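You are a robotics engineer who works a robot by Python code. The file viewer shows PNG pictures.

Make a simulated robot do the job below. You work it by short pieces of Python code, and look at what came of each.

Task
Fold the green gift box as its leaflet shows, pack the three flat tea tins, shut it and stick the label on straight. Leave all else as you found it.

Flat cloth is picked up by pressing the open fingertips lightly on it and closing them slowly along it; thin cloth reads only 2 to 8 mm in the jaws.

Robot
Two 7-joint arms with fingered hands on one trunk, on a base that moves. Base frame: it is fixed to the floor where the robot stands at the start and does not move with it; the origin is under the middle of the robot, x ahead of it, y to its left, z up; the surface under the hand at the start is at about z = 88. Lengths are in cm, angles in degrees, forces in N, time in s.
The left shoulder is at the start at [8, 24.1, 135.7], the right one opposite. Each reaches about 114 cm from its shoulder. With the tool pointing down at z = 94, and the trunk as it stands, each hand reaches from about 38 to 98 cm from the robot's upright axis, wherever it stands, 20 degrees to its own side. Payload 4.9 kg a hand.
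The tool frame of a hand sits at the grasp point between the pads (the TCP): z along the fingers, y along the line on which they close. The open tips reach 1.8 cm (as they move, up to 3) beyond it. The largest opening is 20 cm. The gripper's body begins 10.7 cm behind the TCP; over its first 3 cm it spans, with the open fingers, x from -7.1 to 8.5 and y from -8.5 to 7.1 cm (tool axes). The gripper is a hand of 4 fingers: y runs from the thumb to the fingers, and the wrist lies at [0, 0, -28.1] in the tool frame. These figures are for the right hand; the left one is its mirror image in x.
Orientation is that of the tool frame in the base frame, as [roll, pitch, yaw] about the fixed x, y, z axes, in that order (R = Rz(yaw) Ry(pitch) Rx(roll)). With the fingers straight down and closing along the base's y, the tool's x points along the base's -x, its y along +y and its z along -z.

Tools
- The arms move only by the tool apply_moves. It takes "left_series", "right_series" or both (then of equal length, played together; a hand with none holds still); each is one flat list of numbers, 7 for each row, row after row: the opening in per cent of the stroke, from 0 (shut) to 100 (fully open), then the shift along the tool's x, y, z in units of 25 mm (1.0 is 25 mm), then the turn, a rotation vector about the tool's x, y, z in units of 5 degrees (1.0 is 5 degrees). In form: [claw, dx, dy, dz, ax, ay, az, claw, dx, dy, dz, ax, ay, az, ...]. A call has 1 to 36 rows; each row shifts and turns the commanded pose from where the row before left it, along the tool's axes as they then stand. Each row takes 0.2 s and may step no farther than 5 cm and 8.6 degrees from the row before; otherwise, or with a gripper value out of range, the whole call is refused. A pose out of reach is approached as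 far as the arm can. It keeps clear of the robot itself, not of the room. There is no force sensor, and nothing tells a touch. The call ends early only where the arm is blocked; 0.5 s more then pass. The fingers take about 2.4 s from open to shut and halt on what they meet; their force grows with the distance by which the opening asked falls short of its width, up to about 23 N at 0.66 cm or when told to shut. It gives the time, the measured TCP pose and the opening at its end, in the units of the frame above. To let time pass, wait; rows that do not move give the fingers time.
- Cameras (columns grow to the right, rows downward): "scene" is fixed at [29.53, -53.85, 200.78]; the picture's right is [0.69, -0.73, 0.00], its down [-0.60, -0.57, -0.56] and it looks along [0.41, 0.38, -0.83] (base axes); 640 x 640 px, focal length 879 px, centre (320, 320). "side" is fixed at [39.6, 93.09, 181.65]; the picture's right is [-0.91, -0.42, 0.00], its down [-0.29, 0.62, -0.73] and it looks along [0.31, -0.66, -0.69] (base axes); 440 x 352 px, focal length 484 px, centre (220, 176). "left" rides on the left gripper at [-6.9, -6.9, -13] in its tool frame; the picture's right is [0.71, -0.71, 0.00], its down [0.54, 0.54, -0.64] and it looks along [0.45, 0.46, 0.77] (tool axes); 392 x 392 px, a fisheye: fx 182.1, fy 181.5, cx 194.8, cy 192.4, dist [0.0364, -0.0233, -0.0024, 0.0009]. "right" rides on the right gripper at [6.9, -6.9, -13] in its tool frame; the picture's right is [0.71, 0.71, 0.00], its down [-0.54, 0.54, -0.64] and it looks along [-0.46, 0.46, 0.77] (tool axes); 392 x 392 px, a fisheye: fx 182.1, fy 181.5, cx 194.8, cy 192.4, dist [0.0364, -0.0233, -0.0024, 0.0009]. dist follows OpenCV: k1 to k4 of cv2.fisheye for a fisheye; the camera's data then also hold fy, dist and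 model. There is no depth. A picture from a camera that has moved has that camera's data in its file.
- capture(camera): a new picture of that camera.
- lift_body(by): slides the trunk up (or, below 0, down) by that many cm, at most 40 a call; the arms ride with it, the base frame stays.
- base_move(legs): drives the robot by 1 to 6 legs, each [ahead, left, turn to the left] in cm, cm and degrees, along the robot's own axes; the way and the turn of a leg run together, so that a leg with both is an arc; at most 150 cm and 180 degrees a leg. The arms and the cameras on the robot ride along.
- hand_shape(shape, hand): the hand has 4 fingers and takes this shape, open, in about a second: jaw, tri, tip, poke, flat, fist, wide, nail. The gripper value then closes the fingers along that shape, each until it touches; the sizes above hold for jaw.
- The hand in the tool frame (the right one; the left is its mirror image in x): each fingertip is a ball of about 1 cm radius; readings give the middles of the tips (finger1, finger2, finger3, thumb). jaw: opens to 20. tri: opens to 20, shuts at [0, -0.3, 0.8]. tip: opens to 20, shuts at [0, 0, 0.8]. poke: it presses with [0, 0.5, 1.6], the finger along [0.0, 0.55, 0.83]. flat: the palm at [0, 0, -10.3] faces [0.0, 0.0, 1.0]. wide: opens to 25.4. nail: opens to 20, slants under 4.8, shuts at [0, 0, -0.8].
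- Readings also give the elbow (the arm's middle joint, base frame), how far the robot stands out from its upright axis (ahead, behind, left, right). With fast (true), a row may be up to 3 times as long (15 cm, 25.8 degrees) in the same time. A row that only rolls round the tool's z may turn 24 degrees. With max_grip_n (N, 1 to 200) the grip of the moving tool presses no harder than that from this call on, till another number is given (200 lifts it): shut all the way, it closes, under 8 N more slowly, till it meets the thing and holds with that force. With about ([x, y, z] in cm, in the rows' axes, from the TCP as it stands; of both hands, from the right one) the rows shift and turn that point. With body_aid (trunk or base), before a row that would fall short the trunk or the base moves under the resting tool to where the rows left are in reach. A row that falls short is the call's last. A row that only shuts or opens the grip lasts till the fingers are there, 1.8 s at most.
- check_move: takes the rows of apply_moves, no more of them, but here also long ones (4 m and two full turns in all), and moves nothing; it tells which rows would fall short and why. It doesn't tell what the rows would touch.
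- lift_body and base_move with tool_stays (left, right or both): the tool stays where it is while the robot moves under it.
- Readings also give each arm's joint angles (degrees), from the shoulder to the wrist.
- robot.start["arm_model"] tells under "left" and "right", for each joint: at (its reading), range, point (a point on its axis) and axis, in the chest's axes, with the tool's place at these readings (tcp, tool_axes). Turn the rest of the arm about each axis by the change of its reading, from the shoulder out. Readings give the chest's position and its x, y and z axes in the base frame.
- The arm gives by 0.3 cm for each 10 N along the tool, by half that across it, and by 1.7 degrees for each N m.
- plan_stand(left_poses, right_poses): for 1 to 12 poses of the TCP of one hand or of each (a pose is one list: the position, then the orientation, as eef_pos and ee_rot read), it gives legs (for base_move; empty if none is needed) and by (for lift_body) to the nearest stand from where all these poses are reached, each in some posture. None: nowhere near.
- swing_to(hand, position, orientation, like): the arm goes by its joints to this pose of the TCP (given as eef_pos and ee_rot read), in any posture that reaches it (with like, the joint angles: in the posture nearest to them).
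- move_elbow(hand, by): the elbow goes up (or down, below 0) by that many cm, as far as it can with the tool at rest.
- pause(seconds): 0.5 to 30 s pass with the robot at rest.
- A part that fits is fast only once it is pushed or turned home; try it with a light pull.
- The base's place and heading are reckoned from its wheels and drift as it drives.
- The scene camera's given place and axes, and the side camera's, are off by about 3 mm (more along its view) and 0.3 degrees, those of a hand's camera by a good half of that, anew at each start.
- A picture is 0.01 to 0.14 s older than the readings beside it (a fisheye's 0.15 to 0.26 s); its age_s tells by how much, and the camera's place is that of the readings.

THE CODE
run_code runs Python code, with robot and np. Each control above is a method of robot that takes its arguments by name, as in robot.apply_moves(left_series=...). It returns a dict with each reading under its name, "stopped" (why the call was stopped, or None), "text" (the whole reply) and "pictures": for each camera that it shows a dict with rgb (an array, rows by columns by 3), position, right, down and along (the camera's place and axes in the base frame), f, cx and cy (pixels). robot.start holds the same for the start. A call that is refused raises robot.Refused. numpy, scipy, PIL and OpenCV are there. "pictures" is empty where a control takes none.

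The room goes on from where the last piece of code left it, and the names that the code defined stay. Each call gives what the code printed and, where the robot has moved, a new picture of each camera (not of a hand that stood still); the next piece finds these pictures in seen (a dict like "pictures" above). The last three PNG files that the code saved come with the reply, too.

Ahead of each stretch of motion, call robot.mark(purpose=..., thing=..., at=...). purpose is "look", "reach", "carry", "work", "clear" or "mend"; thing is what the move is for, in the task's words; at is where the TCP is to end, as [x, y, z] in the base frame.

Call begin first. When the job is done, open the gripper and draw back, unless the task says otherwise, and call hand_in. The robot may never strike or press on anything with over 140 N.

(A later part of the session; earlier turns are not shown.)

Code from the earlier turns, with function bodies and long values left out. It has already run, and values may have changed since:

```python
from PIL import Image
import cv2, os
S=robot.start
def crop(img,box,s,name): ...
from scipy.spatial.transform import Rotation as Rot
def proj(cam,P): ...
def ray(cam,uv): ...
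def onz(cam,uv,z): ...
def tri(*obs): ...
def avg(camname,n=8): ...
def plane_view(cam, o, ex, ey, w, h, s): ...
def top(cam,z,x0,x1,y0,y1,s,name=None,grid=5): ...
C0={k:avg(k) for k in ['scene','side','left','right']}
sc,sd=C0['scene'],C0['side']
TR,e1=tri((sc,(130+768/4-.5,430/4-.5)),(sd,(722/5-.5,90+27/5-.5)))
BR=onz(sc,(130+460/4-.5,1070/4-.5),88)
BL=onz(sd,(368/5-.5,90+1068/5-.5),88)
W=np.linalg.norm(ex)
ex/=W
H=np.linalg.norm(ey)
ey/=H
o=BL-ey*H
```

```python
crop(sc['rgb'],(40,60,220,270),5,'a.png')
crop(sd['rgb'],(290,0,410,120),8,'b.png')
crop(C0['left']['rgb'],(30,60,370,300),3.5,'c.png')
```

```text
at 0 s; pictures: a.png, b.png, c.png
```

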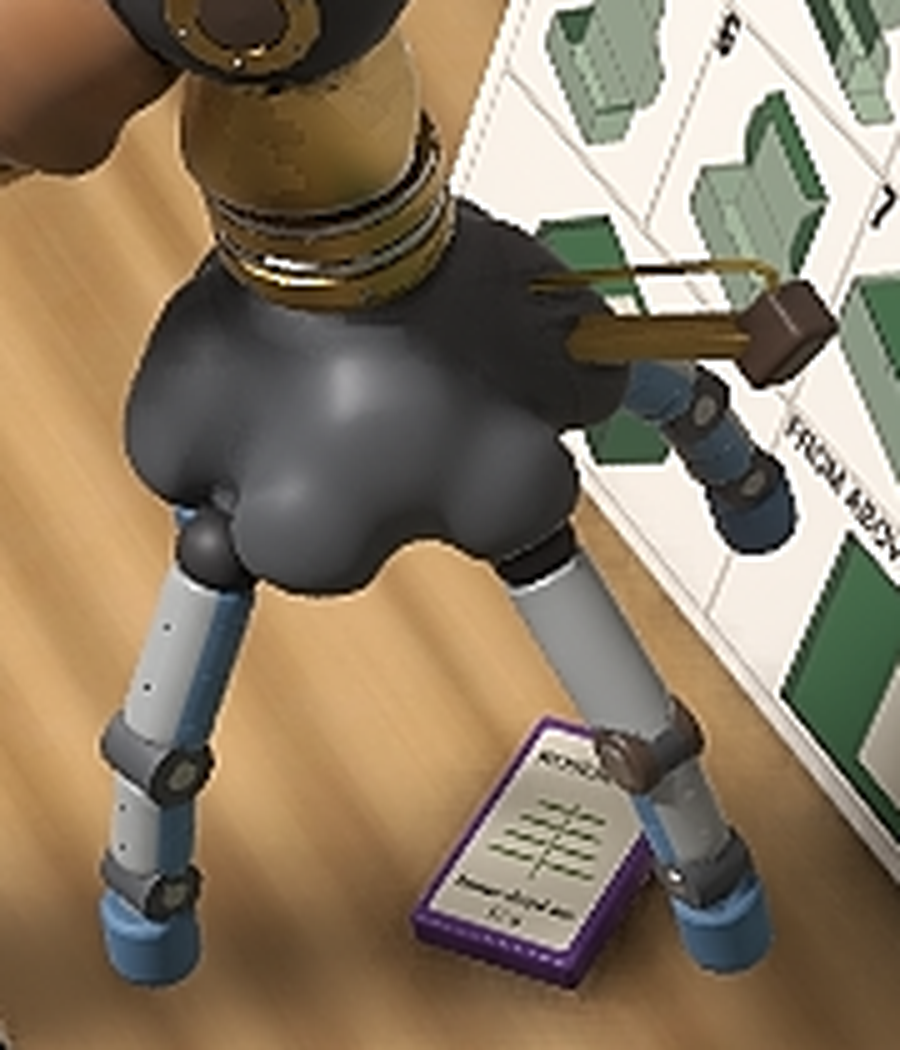

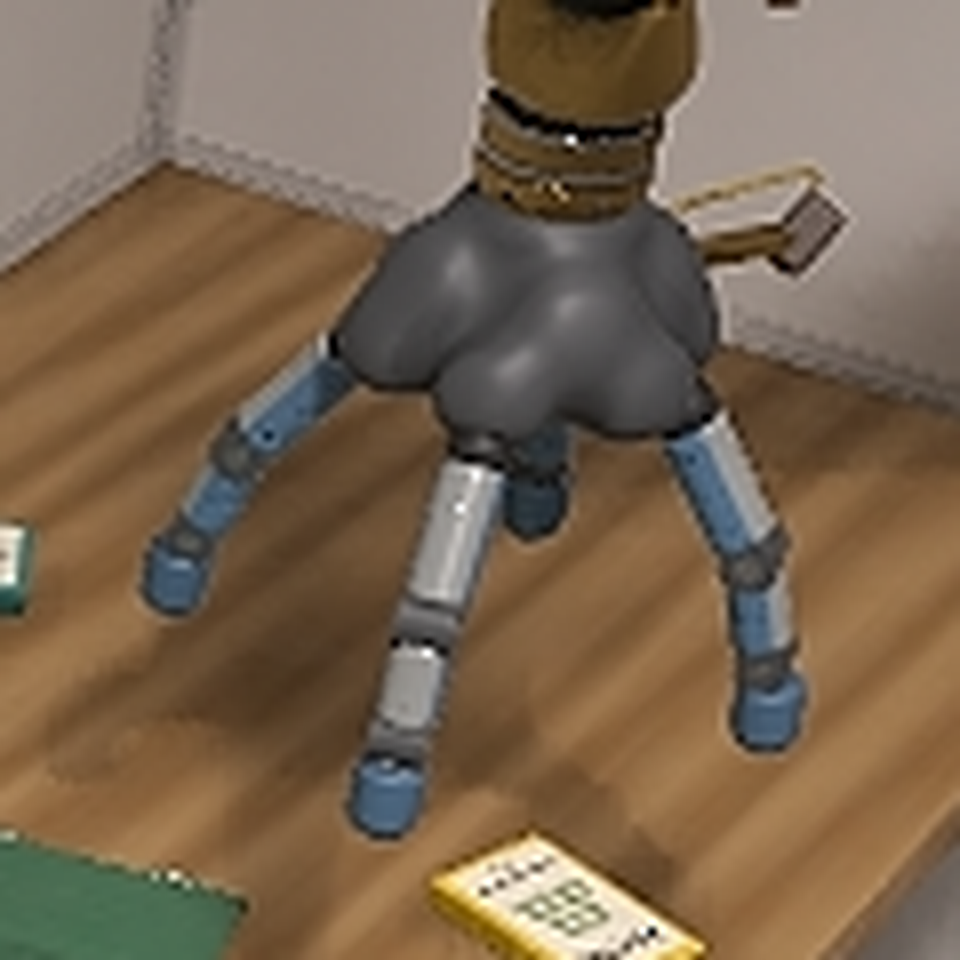

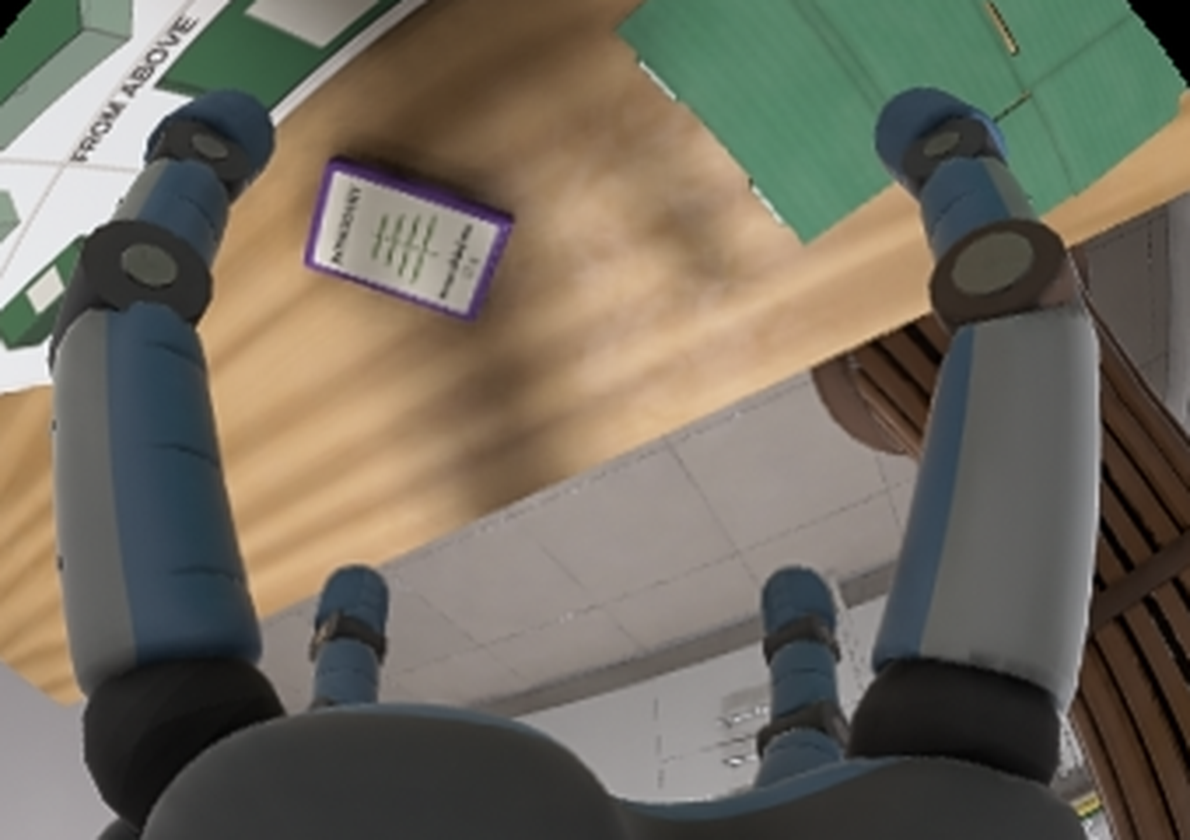

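```python
from scipy.spatial.transform import Slerp
from scipy.interpolate import PchipInterpolator
np.set_printoptions(precision=2,suppress=True,linewidth=150)
def Rm(e): return Rot.from_euler('xyz',e,degrees=True).as_matrix()
def eul(R): return Rot.from_matrix(R).as_euler('xyz',degrees=True)
def Rax(a,d): a=np.array(a,float); return Rot.from_rotvec(a/np.linalg.norm(a)*np.radians(d)).as_matrix()
X,Y,Z=np.eye(3)
LAST=dict(S)
CMD={h:[np.array(S[h+'_eef_pos'],float),Rm(S[h+'_ee_rot']),100.0] for h in('left','right')}
def meas(h,r=None):
    r=r or LAST; return np.array(r[h+'_eef_pos'],float),Rm(r[h+'_ee_rot'])
def tips(h,r=None):
    r=r or LAST; p,R=meas(h,r); return p+np.array(r[h+'_fingertips'])@R.T
def upd(r):
    for k,v in r.items():
        if k!='pictures': LAST[k]=v
    return r
def rep(hs=('left','right')):
    print('t',LAST.get('time_s'),'stopped',LAST.get('stopped'))
    for h in hs:
        p,R=meas(h)
        print(h,LAST[h+'_shape'],'p',p,'err',p-CMD[h][0],'rerr',np.degrees(Rot.from_matrix(R@CMD[h][1].T).as_rotvec()),'gap',LAST[h+'_finger_gap'],'q',LAST[h+'_joint angles'],'elb',LAST[h+'_elbow'])
        print('   tips tool',np.array(LAST[h+'_fingertips']).tolist()); print('   tips base',np.round(tips(h),2).tolist())
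robot.mark(purpose='reach',thing='front wall of the green gift box',at=[54,-2,93])
r=upd(robot.hand_shape(shape='nail',hand='left')); print(r['text']); rep()
cl=avg('left',4); s1=avg('scene',4)
crop(cl['rgb'],(0,0,392,392),3,'a.png'); crop(s1['rgb'],(0,60,240,290),5,'b.png')
```

```text
time_s: 0.9
left_eef_pos: [73.52, 23.78, 105.42]
left_ee_rot: [-180.0, 0.0, -179.9]
left_finger_gap: 19.98
left_shape: nail
left_fingertips: [[-14.47, 0.02, -1.22], [-0.02, 10.99, 0.79], [14.34, 0.05, -1.26], [-0.05, -11.02, 0.77]]
left_joint angles: [38.6, 63.7, -63.2, 93.7, 62.4, -115.5, 132.3]
left_elbow: [42.43, 46.77, 117.44]
right_eef_pos: [57.73, -35.75, 103.52]
right_ee_rot: [180.0, 0.0, -180.0]
right_finger_gap: 19.98
right_shape: jaw
right_fingertips: [[10.96, -0.04, 0.78], [0.04, 10.93, 0.75], [-10.95, 0.04, 0.79], [0.0, -11.01, 0.79]]
right_joint angles: [69.6, 77.3, -86.6, 119.4, 80.4, -99.0, -41.4]
right_elbow: [26.81, -63.62, 125.98]
trunk travel left (down, up): [-37.5, 46.5]
robot x, y, heading: [0.25, -0.18, -0.2]
stands out: [89.2, 30.0, 56.0, 72.5]
chest position: [0.57, -0.07, 135.75]
chest axes: [[1.0, 0.0, -0.0046], [0.0, 1.0, 0.0008], [0.0046, -0.0008, 1.0]]
t 0.9 stopped None
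left nail p [ 73.52  23.78 105.42] err [0.05 0.   0.03] rerr [0.1 0.  0. ] gap 19.98 q [38.6, 63.7, -63.2, 93.7, 62.4, -115.5, 132.3] elb [42.43, 46.77, 117.44]
   tips tool [[-14.47, 0.02, -1.22], [-0.02, 10.99, 0.79], [14.34, 0.05, -1.26], [-0.05, -11.02, 0.77]]
   tips base [[87.99, 23.83, 106.64], [73.52, 34.77, 104.63], [59.18, 23.8, 106.68], [73.59, 12.76, 104.65]]
right jaw p [ 57.73 -35.75 103.52] err [ 0.04 -0.01  0.01] rerr [0.1 0.  0. ] gap 19.98 q [69.6, 77.3, -86.6, 119.4, 80.4, -99.0, -41.4] elb [26.81, -63.62, 125.98]
   tips tool [[10.96, -0.04, 0.78], [0.04, 10.93, 0.75], [-10.95, 0.04, 0.79], [0.0, -11.01, 0.79]]
   tips base [[46.77, -35.79, 102.74], [57.69, -24.82, 102.77], [68.68, -35.71, 102.73], [57.73, -46.76, 102.73]]
at 1 s; pictures: scene, side, a.png, b.png
```

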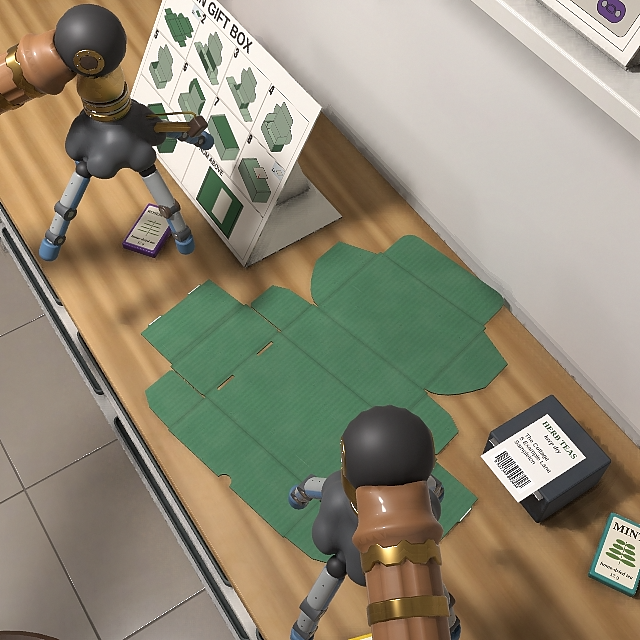

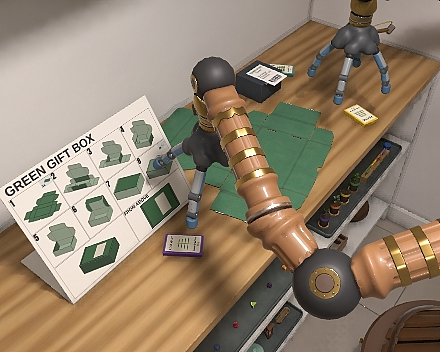

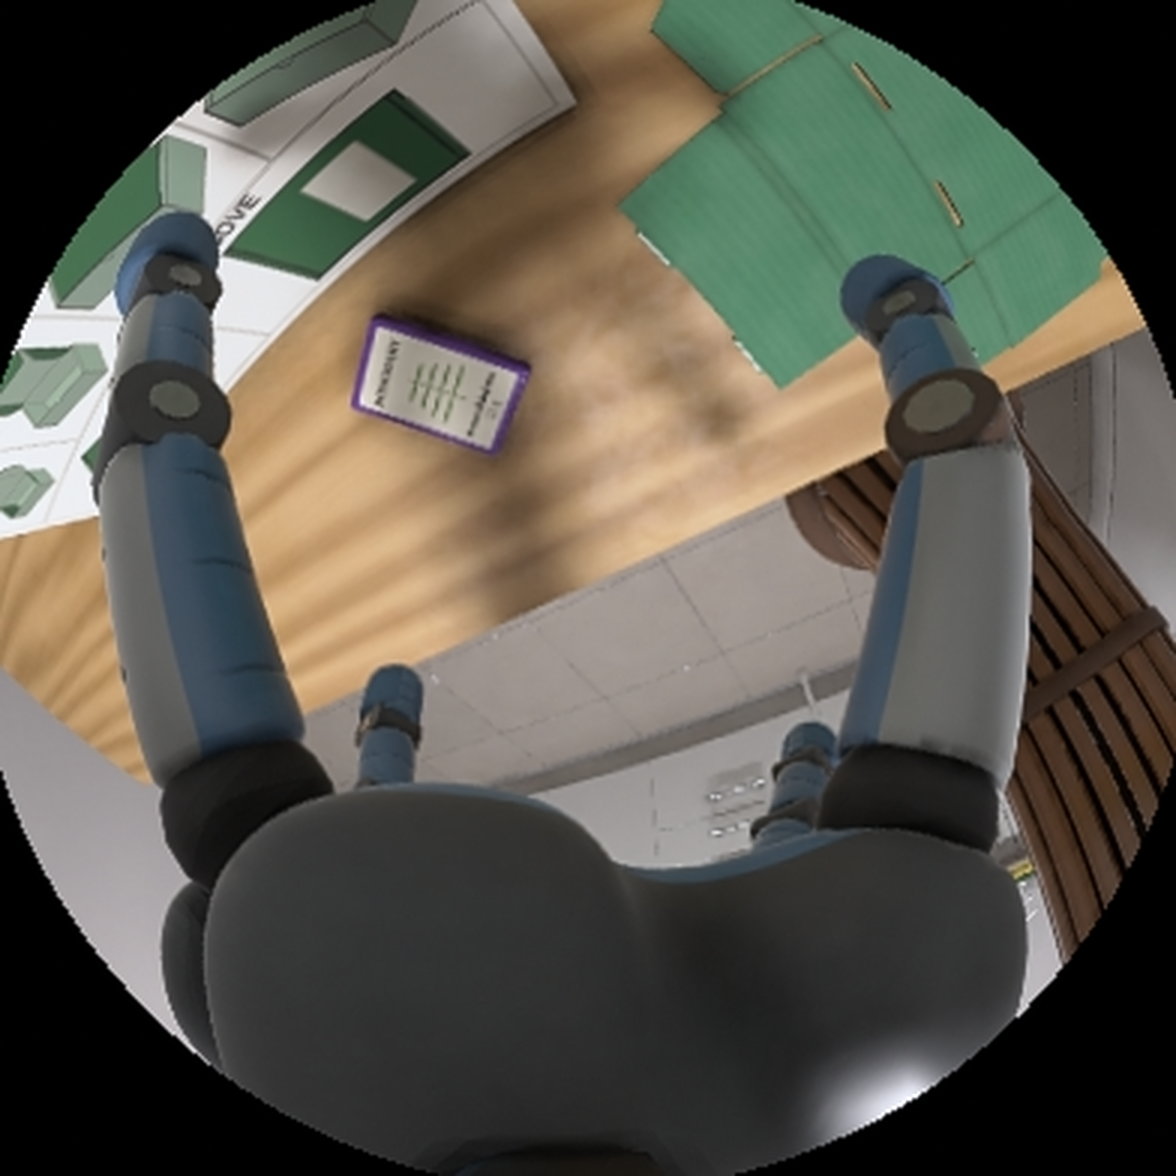

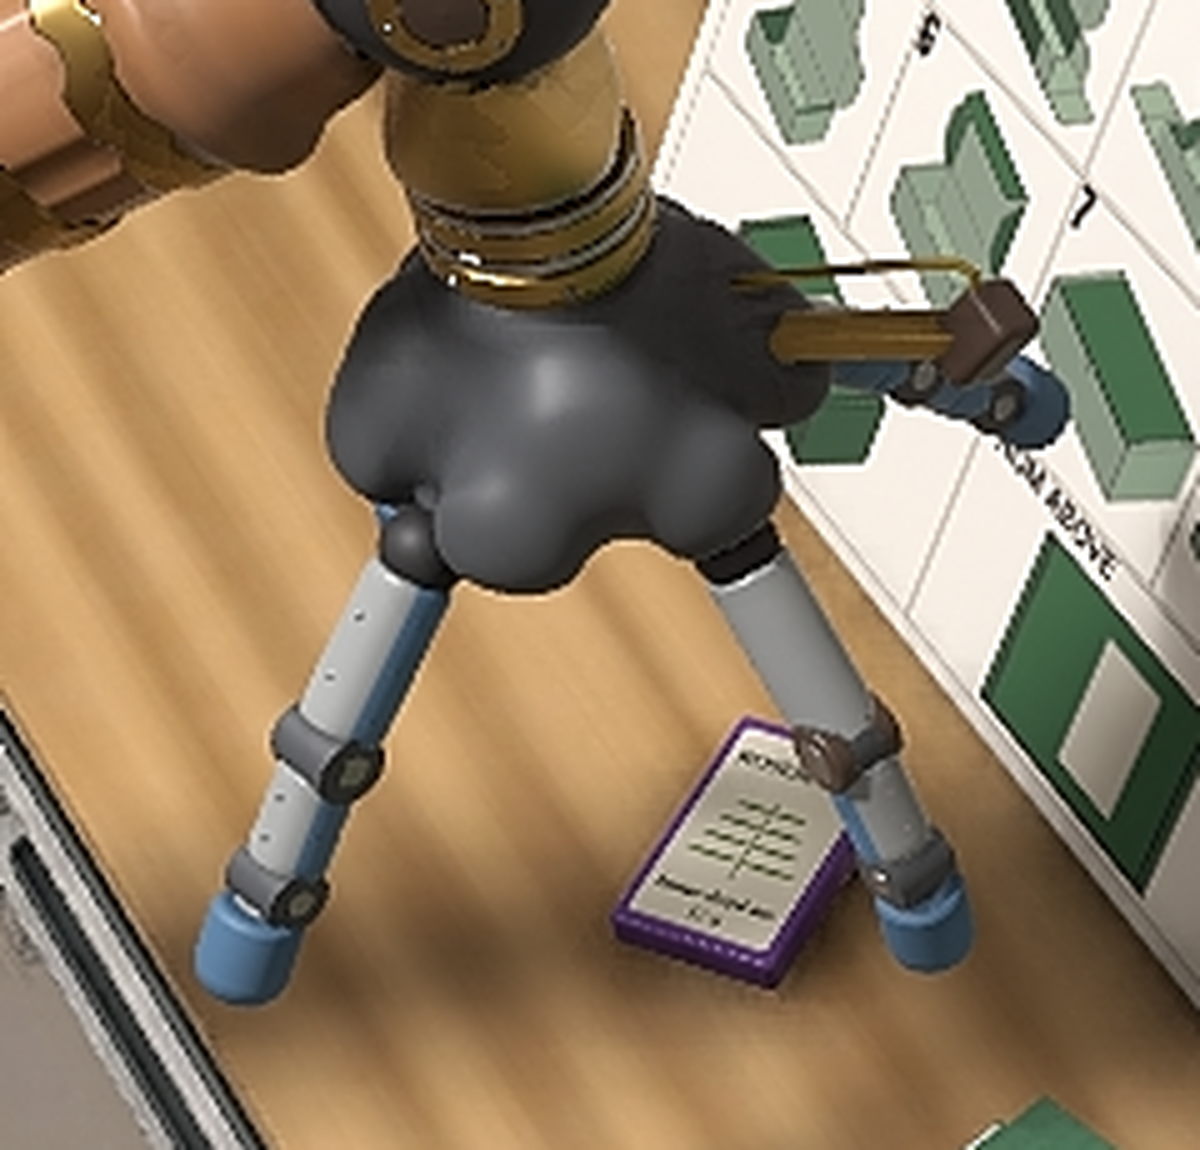

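```python
def interp(h,wps,n=None,v=3.5,w=7.0,start=None):
    """smooth path through waypoints (p,R,claw); returns list of poses"""
    W=[start or CMD[h]]+[[np.array(p,float),R,c] for p,R,c in wps]
    d=[max(np.linalg.norm(b[0]-a[0])/v,np.degrees(Rot.from_matrix(a[1].T@b[1]).magnitude())/w,0.3) for a,b in zip(W,W[1:])]
    t=np.r_[0,np.cumsum(d)]
    if n is None: n=int(np.ceil(t[-1]*1.15))+1
    P=PchipInterpolator(t,[a[0] for a in W]) if len(W)>2 else (lambda s:W[0][0]+(W[1][0]-W[0][0])*s/t[-1])
    sl=Slerp(t,Rot.from_matrix([a[1] for a in W]))
    vel=np.minimum(1,np.minimum(np.arange(1,n+1),np.arange(n,0,-1))/2.0); s=np.cumsum(vel)/vel.sum()*t[-1]; s[-1]=t[-1]
    return [[np.array(P(x)),sl(x).as_matrix(),float(np.interp(x,t,[a[2] for a in W]))] for x in s]
def rows(h,poses):
    p,R,c=CMD[h]; out=[]
    for p2,R2,c2 in poses:
        out+=[float(np.clip(c2,0,100))]+list(R.T@(np.array(p2)-p)/2.5)+list(np.degrees(Rot.from_matrix(R.T@R2).as_rotvec())/5); p,R=np.array(p2),R2
    return [float(x) for x in out]
def pad(a,n): return a+[a[-1]]*(n-len(a))
def chk(left=None,right=None,**kw):
    a={}
    n=max(len(x) for x in(left,right) if x)
    if left: a['left_series']=rows('left',pad(left,n))
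    if right: a['right_series']=rows('right',pad(right,n))
    r=robot.check_move(**a,**kw); print(r['text']); return r
def go(left=None,right=None,quiet=False,**kw):
    n=max(len(x) for x in(left,right) if x); P={h:pad(x,n) for h,x in(('left',left),('right',right)) if x}
    for i in range(0,n,36):
        a={h+'_series':rows(h,x[i:i+36]) for h,x in P.items()}
        r=upd(robot.apply_moves(**a,**kw))
        for h,x in P.items(): q=x[i:i+36][-1]; CMD[h]=[np.array(q[0],float),q[1],q[2]]
        if r['stopped'] or 'short' in r['text']:
            print('!!',r['text']); break
    if not quiet: rep(list(P))
    return r
RD=np.diag([-1.,1,-1])
def ori(yaw=0,tilt=0,az=0):
    """fingers down, turned by yaw about Z, then the fingers are swung by tilt toward the azimuth az"""
    a=np.radians(az); return Rax([np.sin(a),-np.cos(a),0],tilt)@Rax(Z,yaw)@RD
print(ori(-90,30,0))
pl=interp('left',[([58,2,99],ori(-90,20,0),22)])
print(len(pl)); chk(left=pl)
pl2=interp('left',[([58,2,99],ori(-90,20,0),22),([57,-2,92],ori(-90,45,0),22)]); chk(left=pl2)
```

```text
[[-0.    0.87  0.5 ]
 [ 1.    0.    0.  ]
 [-0.    0.5  -0.87]]
17
every row is in reach
left fingertips at the last pose, as now bent (base frame): [[57.3, -12.3, 100.0], [68.3, 2.1, 101.9], [57.3, 16.5, 100.0], [47.7, 2.1, 94.4]]
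every row is in reach
left fingertips at the last pose, as now bent (base frame): [[55.8, -16.3, 92.7], [65.1, -1.9, 99.1], [55.9, 12.5, 92.8], [49.5, -1.9, 83.6]]
at 1 s; pictures: scene, side
```

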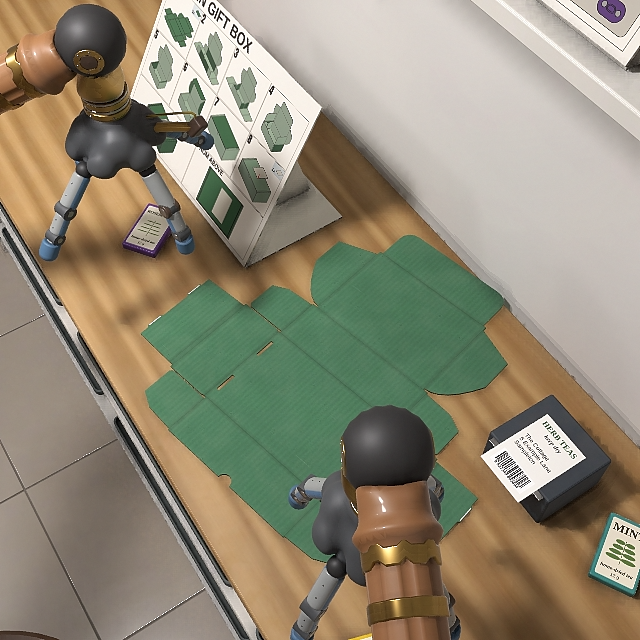

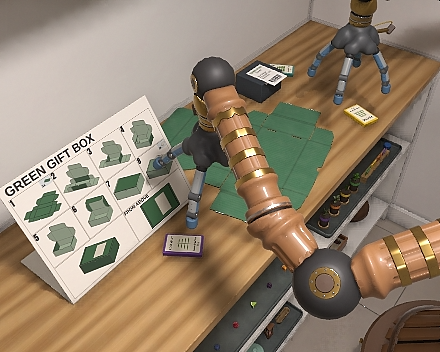

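```python
robot.mark(purpose='reach',thing='front wall and base of the green gift box',at=[56,0,97])
pl=interp('left',[([56,0,97],ori(-90,20,0),21)],n=17)
pr=interp('right',[([74,-19.5,93],ori(0,25,90),0)],n=17)
chk(pl,pr)
r=go(pl,pr)
cl=avg('left',4); cr=avg('right',4); s1=avg('scene',4)
crop(cl['rgb'],(130,130,270,260),8,'a.png')
print(proj(s1,tips('left')))
u,v=proj(s1,CMD['left'][0]).astype(int); crop(s1['rgb'],(u-90,v-90,u+70,v+50),7,'b.png')
```

```text
every row is in reach
left fingertips at the last pose, as now bent (base frame): [[55.3, -14.3, 98.0], [66.3, 0.0, 99.9], [55.3, 14.5, 98.0], [45.7, 0.1, 92.3]]
right fingertips at the last pose, as now bent (base frame): [[63.0, -19.0, 92.5], [73.9, -9.2, 97.1], [84.8, -19.0, 92.5], [73.9, -29.0, 87.8]]
t 5.5 stopped None
left nail p [55.67 -0.   96.96] err [-0.33 -0.   -0.04] rerr [ 0.1 -0.3 -0.1] gap 4.01 q [28.7, 77.7, -100.6, 126.6, 53.5, -92.3, 98.9] elb [48.27, 41.33, 125.32]
   tips tool [[-14.13, 0.02, -0.87], [-0.03, 2.66, -1.06], [14.1, -0.08, -0.85], [-0.06, -2.92, -0.9]]
   tips base [[55.36, -14.13, 97.76], [57.8, -0.04, 98.88], [55.32, 14.1, 97.75], [52.62, -0.05, 96.79]]
right jaw p [ 73.87 -19.26  93.23] err [-0.13  0.24  0.23] rerr [0.3 0.  0.2] gap 0.01 q [49.0, 63.5, -81.5, 87.5, 83.6, -81.9, -55.6] elb [37.82, -51.76, 116.42]
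   tips tool [[0.96, -0.06, 1.0], [-0.01, 0.85, 0.94], [-0.99, 0.02, 0.88], [0.02, -0.87, 0.89]]
   tips base [[72.91, -18.89, 92.3], [73.88, -18.09, 92.74], [74.86, -18.86, 92.44], [73.85, -19.67, 92.05]]
[[231.28 476.21]
 [170.66 392.76]
 [ 90.8  347.03]
 [143.39 425.55]]
at 6 s; pictures: scene, right, left, side, a.png, b.png
```

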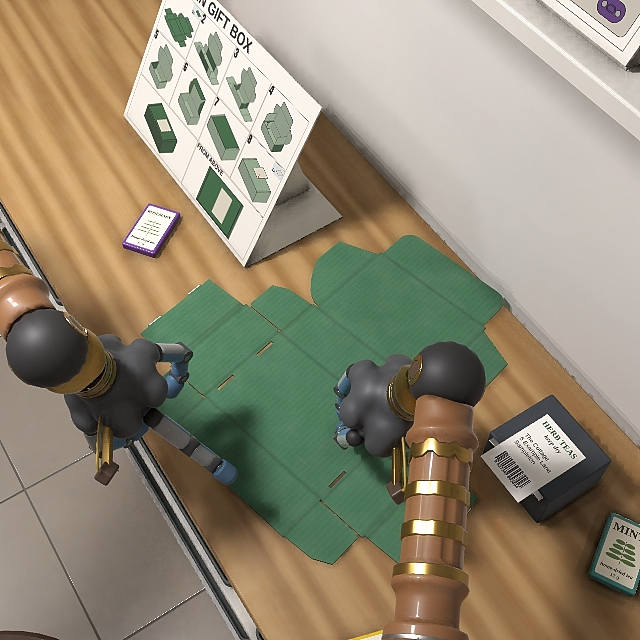

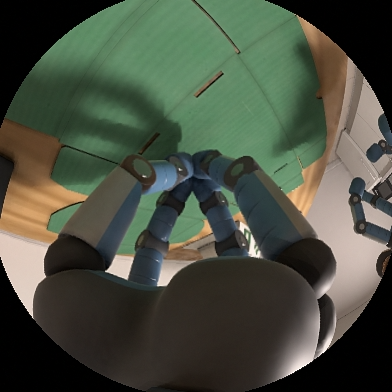

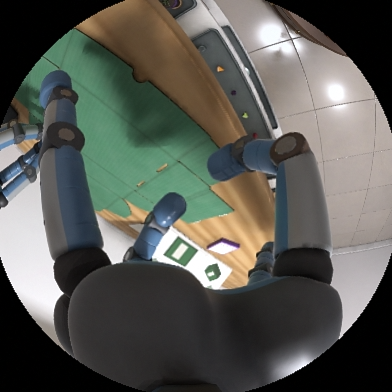

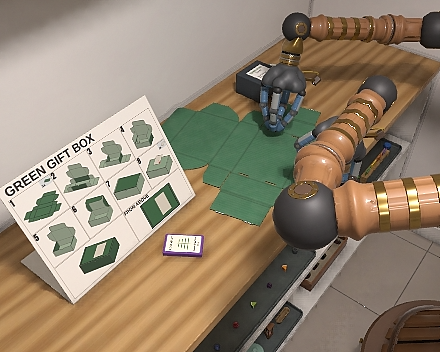

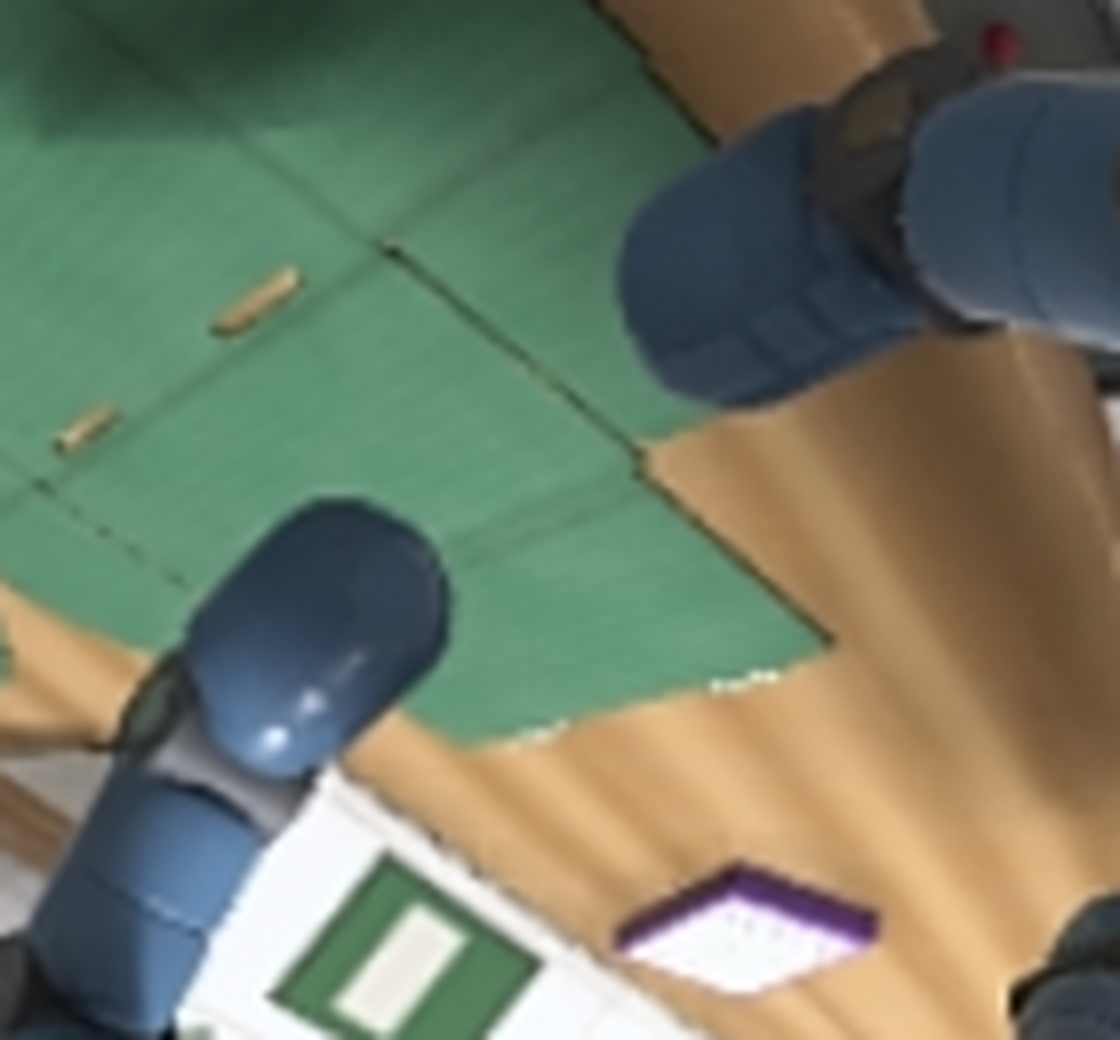

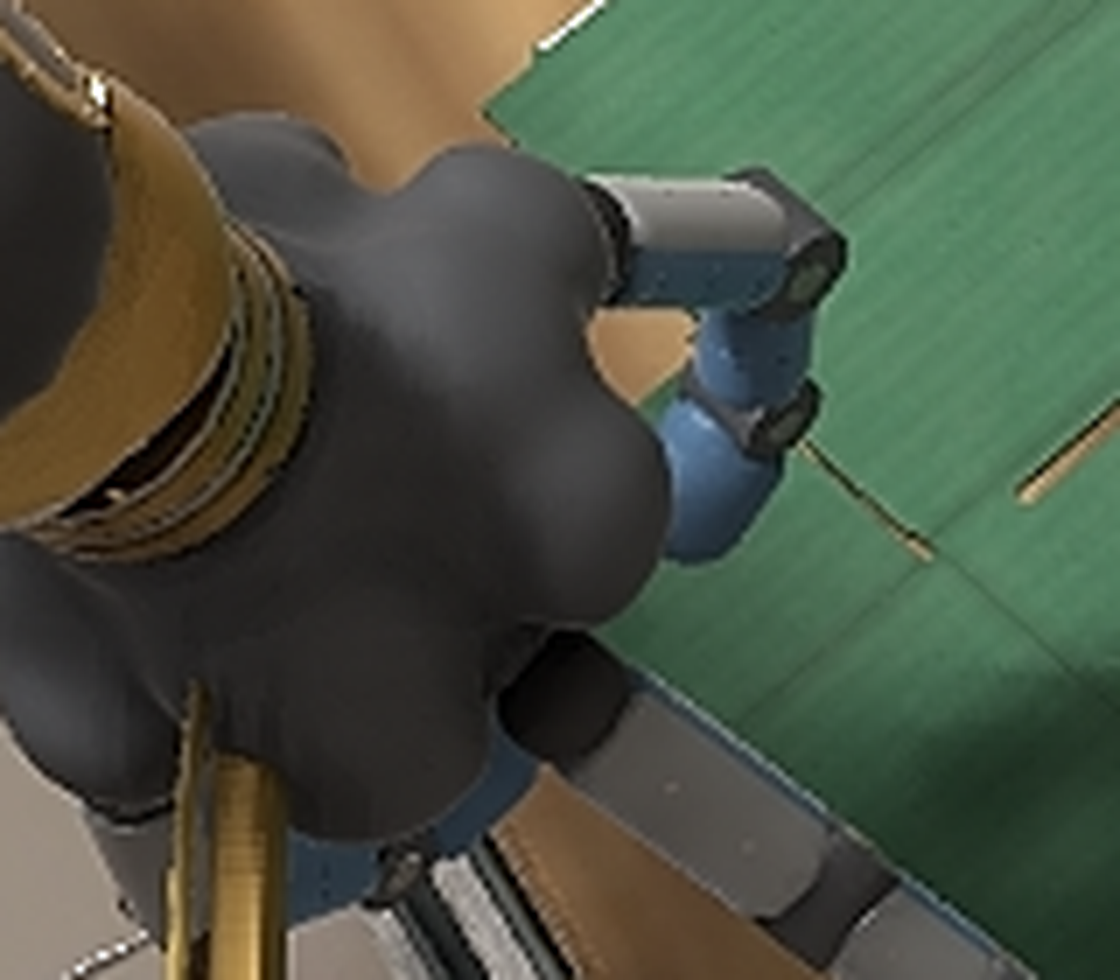

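```python
def toolview(cam,h,x,name,y0=-9,y1=9,z0=-11,z1=3,s=50):
    p,R=meas(h)
    im=plane_view(cam,p+R@np.array([x,y0,z0]),R[:,1],R[:,2],y1-y0,z1-z0,s).copy()
    for y in range(y0,y1+1):
        for z in range(z0,z1+1):
            cv2.circle(im,(int((y-y0)*s),int((z-z0)*s)),2 if (y%5 or z%5) else 4,(255,0,0),-1)
    for t in LAST[h+'_fingertips'][1::2]: cv2.circle(im,(int((t[1]-y0)*s),int((t[2]-z0)*s)),s,(255,255,0),1)
    Image.fromarray(im).save(name)
toolview(cl,'left',-1.0,'a.png')
im=cv2.resize(cl['rgb'][130:260,130:300],None,fx=7,fy=7,interpolation=cv2.INTER_CUBIC)
def drawball(im,cam,c,r,o,s,col=(255,255,0)):
    d=c-cam['position']; L=np.linalg.norm(d); d/=L; a=np.cross(d,Z); a/=np.linalg.norm(a); b=np.cross(d,a)
    t=np.linspace(0,2*np.pi,60); P=c+r*(np.outer(np.cos(t),a)+np.outer(np.sin(t),b))
    uv=(proj(cam,P)-np.array(o)+.5)*s
    cv2.polylines(im,[uv.astype(np.int32)],True,col,1)
for t in tips('left'): drawball(im,cl,t,1.0,(130,130),7)
Image.fromarray(im).save('b.png')
i1=top(cl,88,50,85,-30,20,16); i2=top(cr,88,50,85,-40,10,16)
Image.fromarray(np.vstack([i1,i2])).save('c.png')
```

```text
at 6 s; pictures: a.png, b.png, c.png
```

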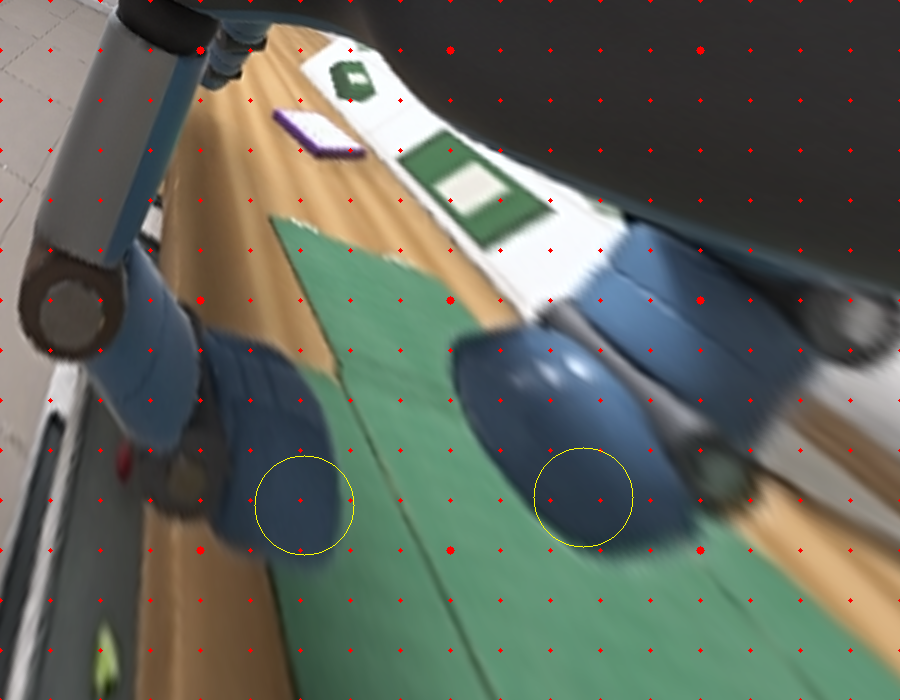

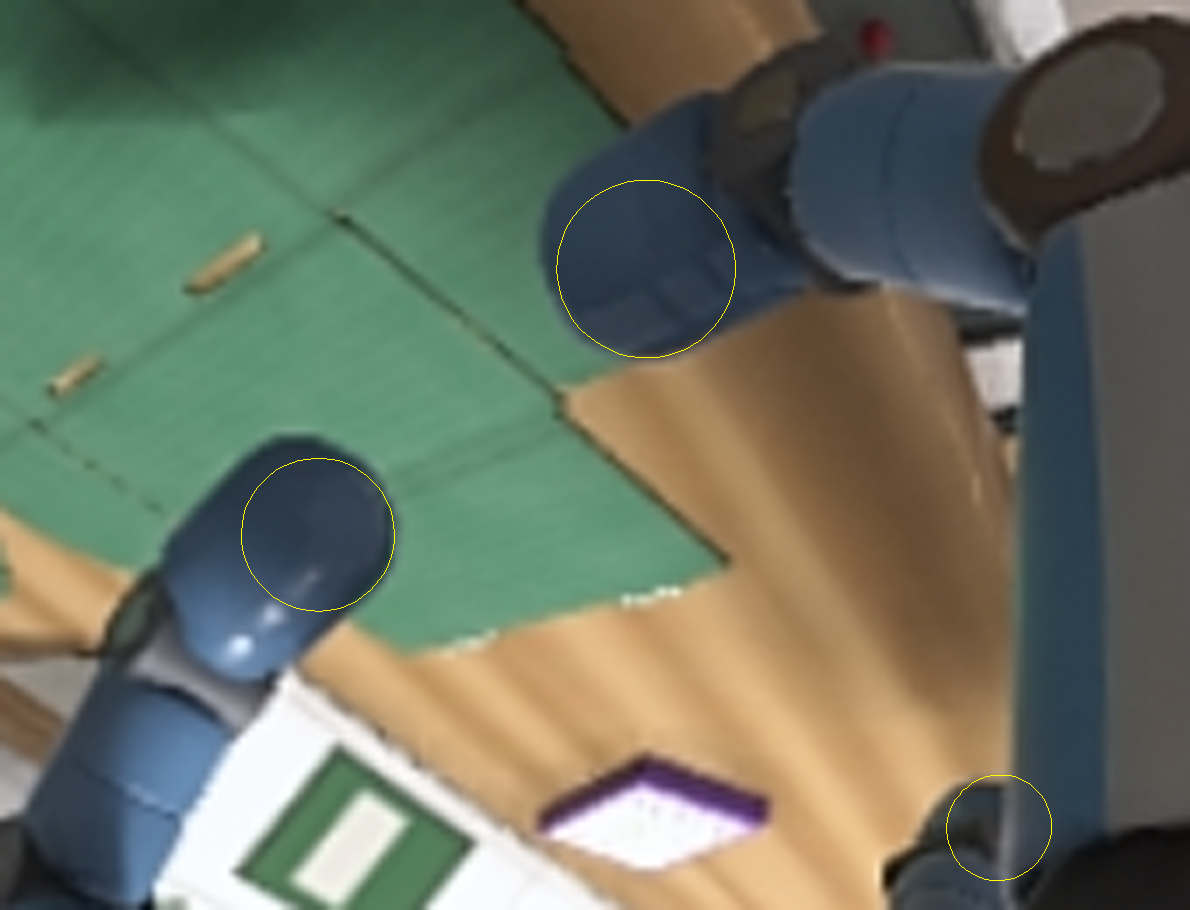

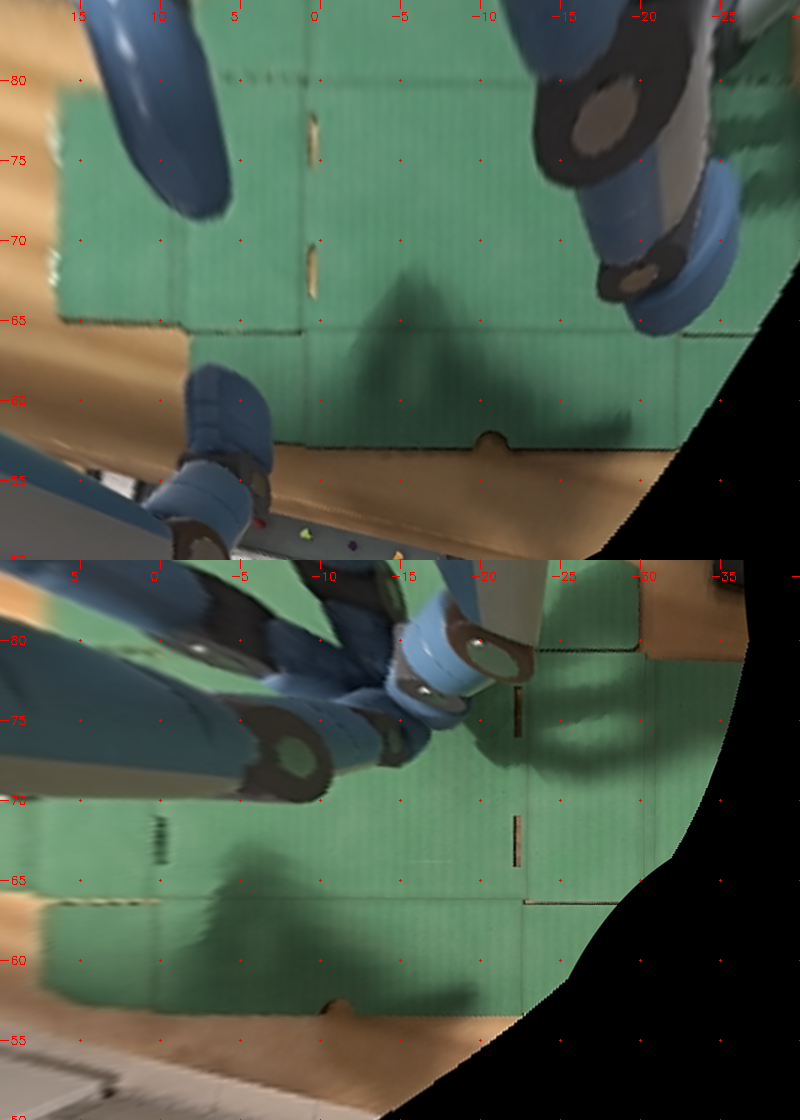

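```python
def resync(h):
    p,R=meas(h); CMD[h][0]=p; CMD[h][1]=R
resync('left'); resync('right')
def at(P,R,t): return np.array(P,float)-R@np.array(t,float)
TH=np.array([-0.06,-2.92,-0.9])
RL=ori(-110,7,-20)
RR=ori(0,25,90)
robot.mark(purpose='reach',thing='front wall and base of the green gift box',at=list(at([54.7,-2,89.5],RL,TH)))
pl=interp('left',[(at([54.7,-2,92],RL,TH),RL,21),(at([54.7,-2,89.7],RL,TH),RL,21)],n=8)
pr=interp('right',[(at([74,-19.5,88.9],RR,[0.02,-0.87,0.89]),RR,0)],n=8)
r=go(pl,pr)
```

```text
t 7.7 stopped None
left nail p [57.55 -2.87 89.17] err [0.   0.1  0.01] rerr [0.14 0.38 0.1 ] gap 4.14 q [25.5, 74.9, -103.1, 110.4, 64.8, -81.0, 68.7] elb [48.42, 39.06, 123.22]
   tips tool [[-14.01, -0.05, -0.8], [-0.04, 2.97, -0.86], [13.96, -0.08, -0.81], [0.0, -3.01, -0.83]]
   tips base [[52.65, -16.0, 89.96], [60.22, -3.88, 90.37], [62.14, 10.32, 89.97], [54.65, -1.82, 89.65]]
right jaw p [ 74.05 -19.2   90.43] err [ 0.03 -0.11  0.36] rerr [-0.  -0.3 -0.3] gap 0.01 q [49.0, 62.0, -83.3, 86.1, 81.8, -79.5, -56.5] elb [37.36, -51.01, 115.46]
   tips tool [[1.02, 0.1, 0.99], [0.01, 0.96, 0.84], [-1.03, 0.13, 0.86], [0.02, -0.86, 0.85]]
   tips base [[73.04, -18.69, 89.57], [74.05, -17.97, 90.07], [75.09, -18.72, 89.71], [74.03, -19.62, 89.3]]
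at 8 s; pictures: scene, right, left, side
```

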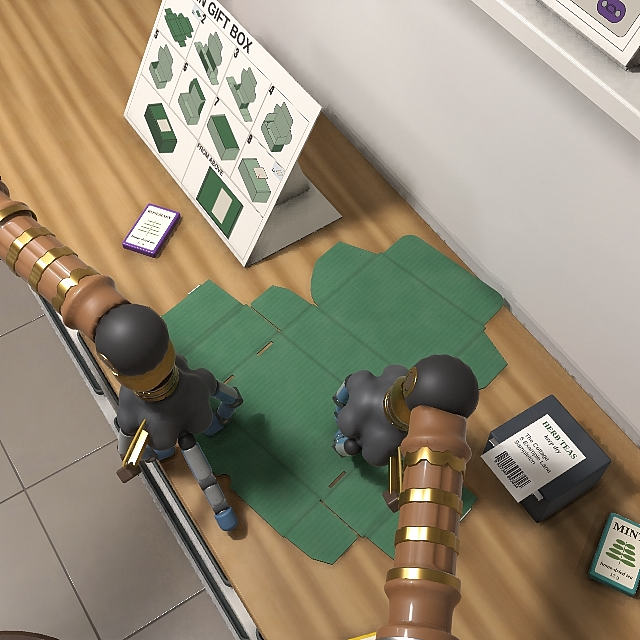

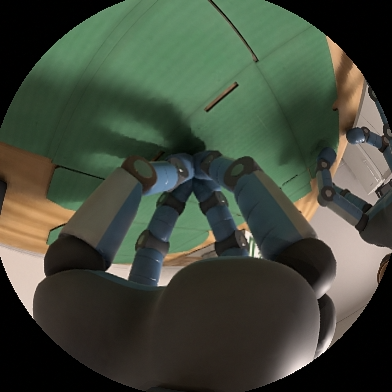

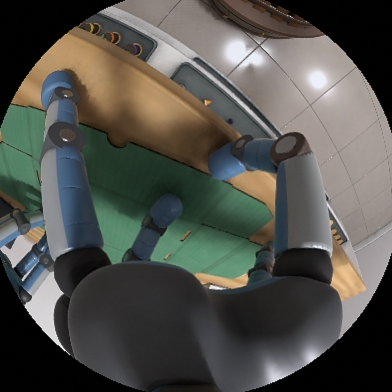

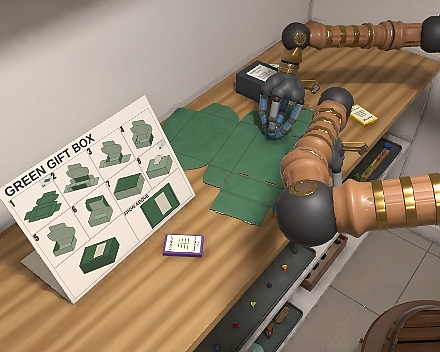

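```python
def rel(h,d,n=3,c=None,R=None):
    p,R0,c0=CMD[h]; return interp(h,[(p+np.array(d,float),R0 if R is None else R,c0 if c is None else c)],n=n)
def hcrop(h,name,box=(130,110,310,260),s=6,n=3):
    c=avg(h,n); crop(c['rgb'],box,s,name); return c
r=go(rel('left',[0.2,0,-0.75]))
cl=hcrop('left','a.png')
cr=avg('right',3)
u,v=proj(cr,tips('left')[3]).astype(int); crop(cr['rgb'],(u-45,v-45,min(u+35,392),v+60),9,'b.png')
```

```text
t 8.4 stopped None
left nail p [57.72 -2.93 88.42] err [-0.03  0.04  0.01] rerr [0.04 0.41 0.1 ] gap 4.15 q [25.5, 74.4, -103.4, 109.7, 64.4, -80.6, 68.3] elb [48.58, 38.96, 122.82]
   tips tool [[-14.01, -0.05, -0.8], [-0.04, 2.97, -0.86], [13.96, -0.08, -0.81], [0.0, -3.01, -0.83]]
   tips base [[52.82, -16.05, 89.23], [60.39, -3.94, 89.62], [62.31, 10.26, 89.19], [54.82, -1.88, 88.9]]
at 8 s; pictures: scene, left, side, a.png, b.png
```

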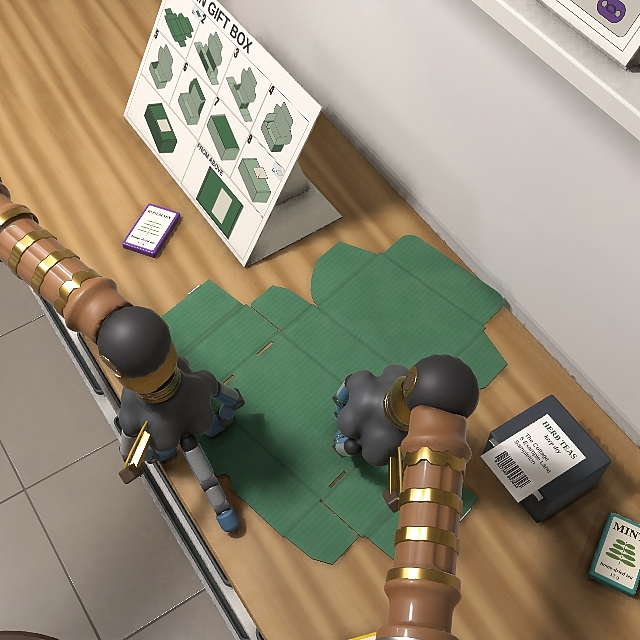

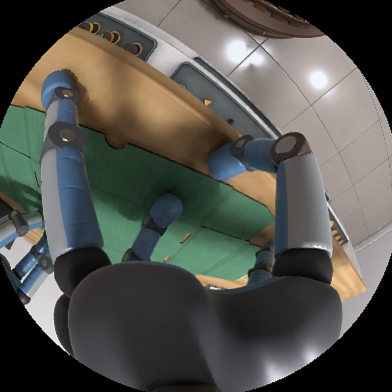

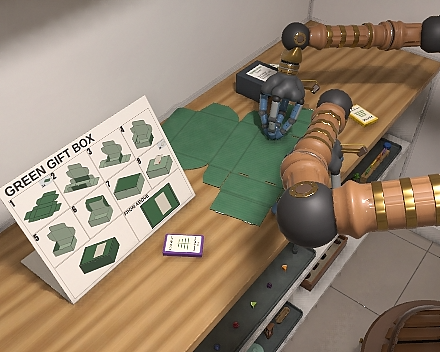

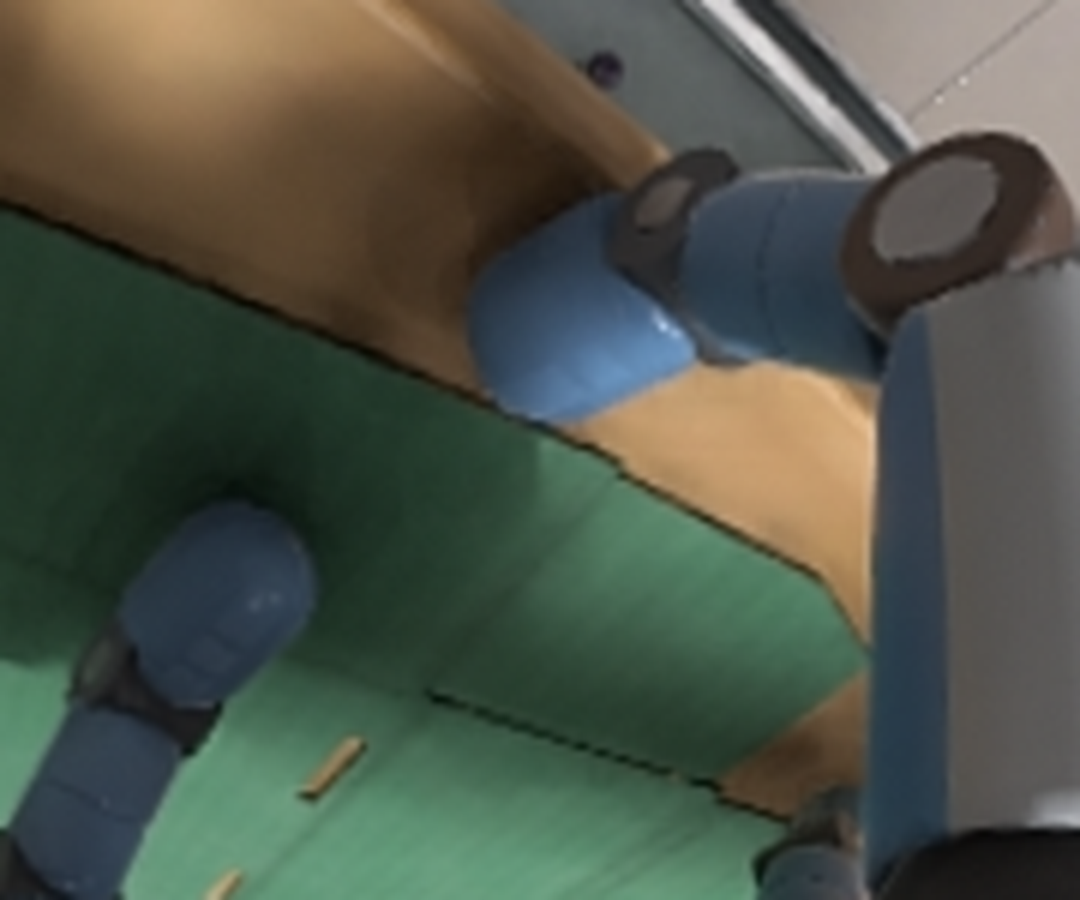

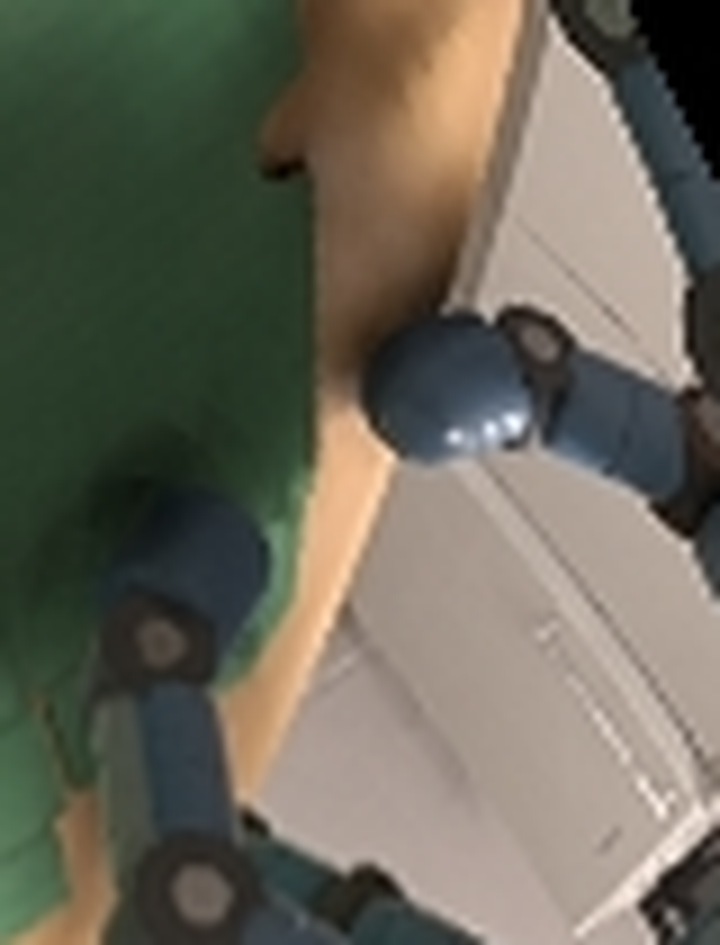

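```python
r=go(rel('left',[0.1,0,-0.4],n=2))
```

```text
t 9.3 stopped None
left nail p [57.7  -2.88 88.33] err [-0.15  0.09  0.32] rerr [0.05 0.73 0.2 ] gap 4.25 q [25.5, 74.2, -103.4, 109.3, 64.6, -80.5, 68.0] elb [48.42, 38.81, 122.71]
   tips tool [[-14.01, -0.05, -0.8], [-0.04, 2.97, -0.86], [13.96, -0.08, -0.81], [-0.06, -3.04, -0.89]]
   tips base [[52.83, -16.01, 89.17], [60.38, -3.88, 89.51], [62.27, 10.31, 89.08], [54.75, -1.88, 88.88]]
at 9 s; pictures: scene, side
```

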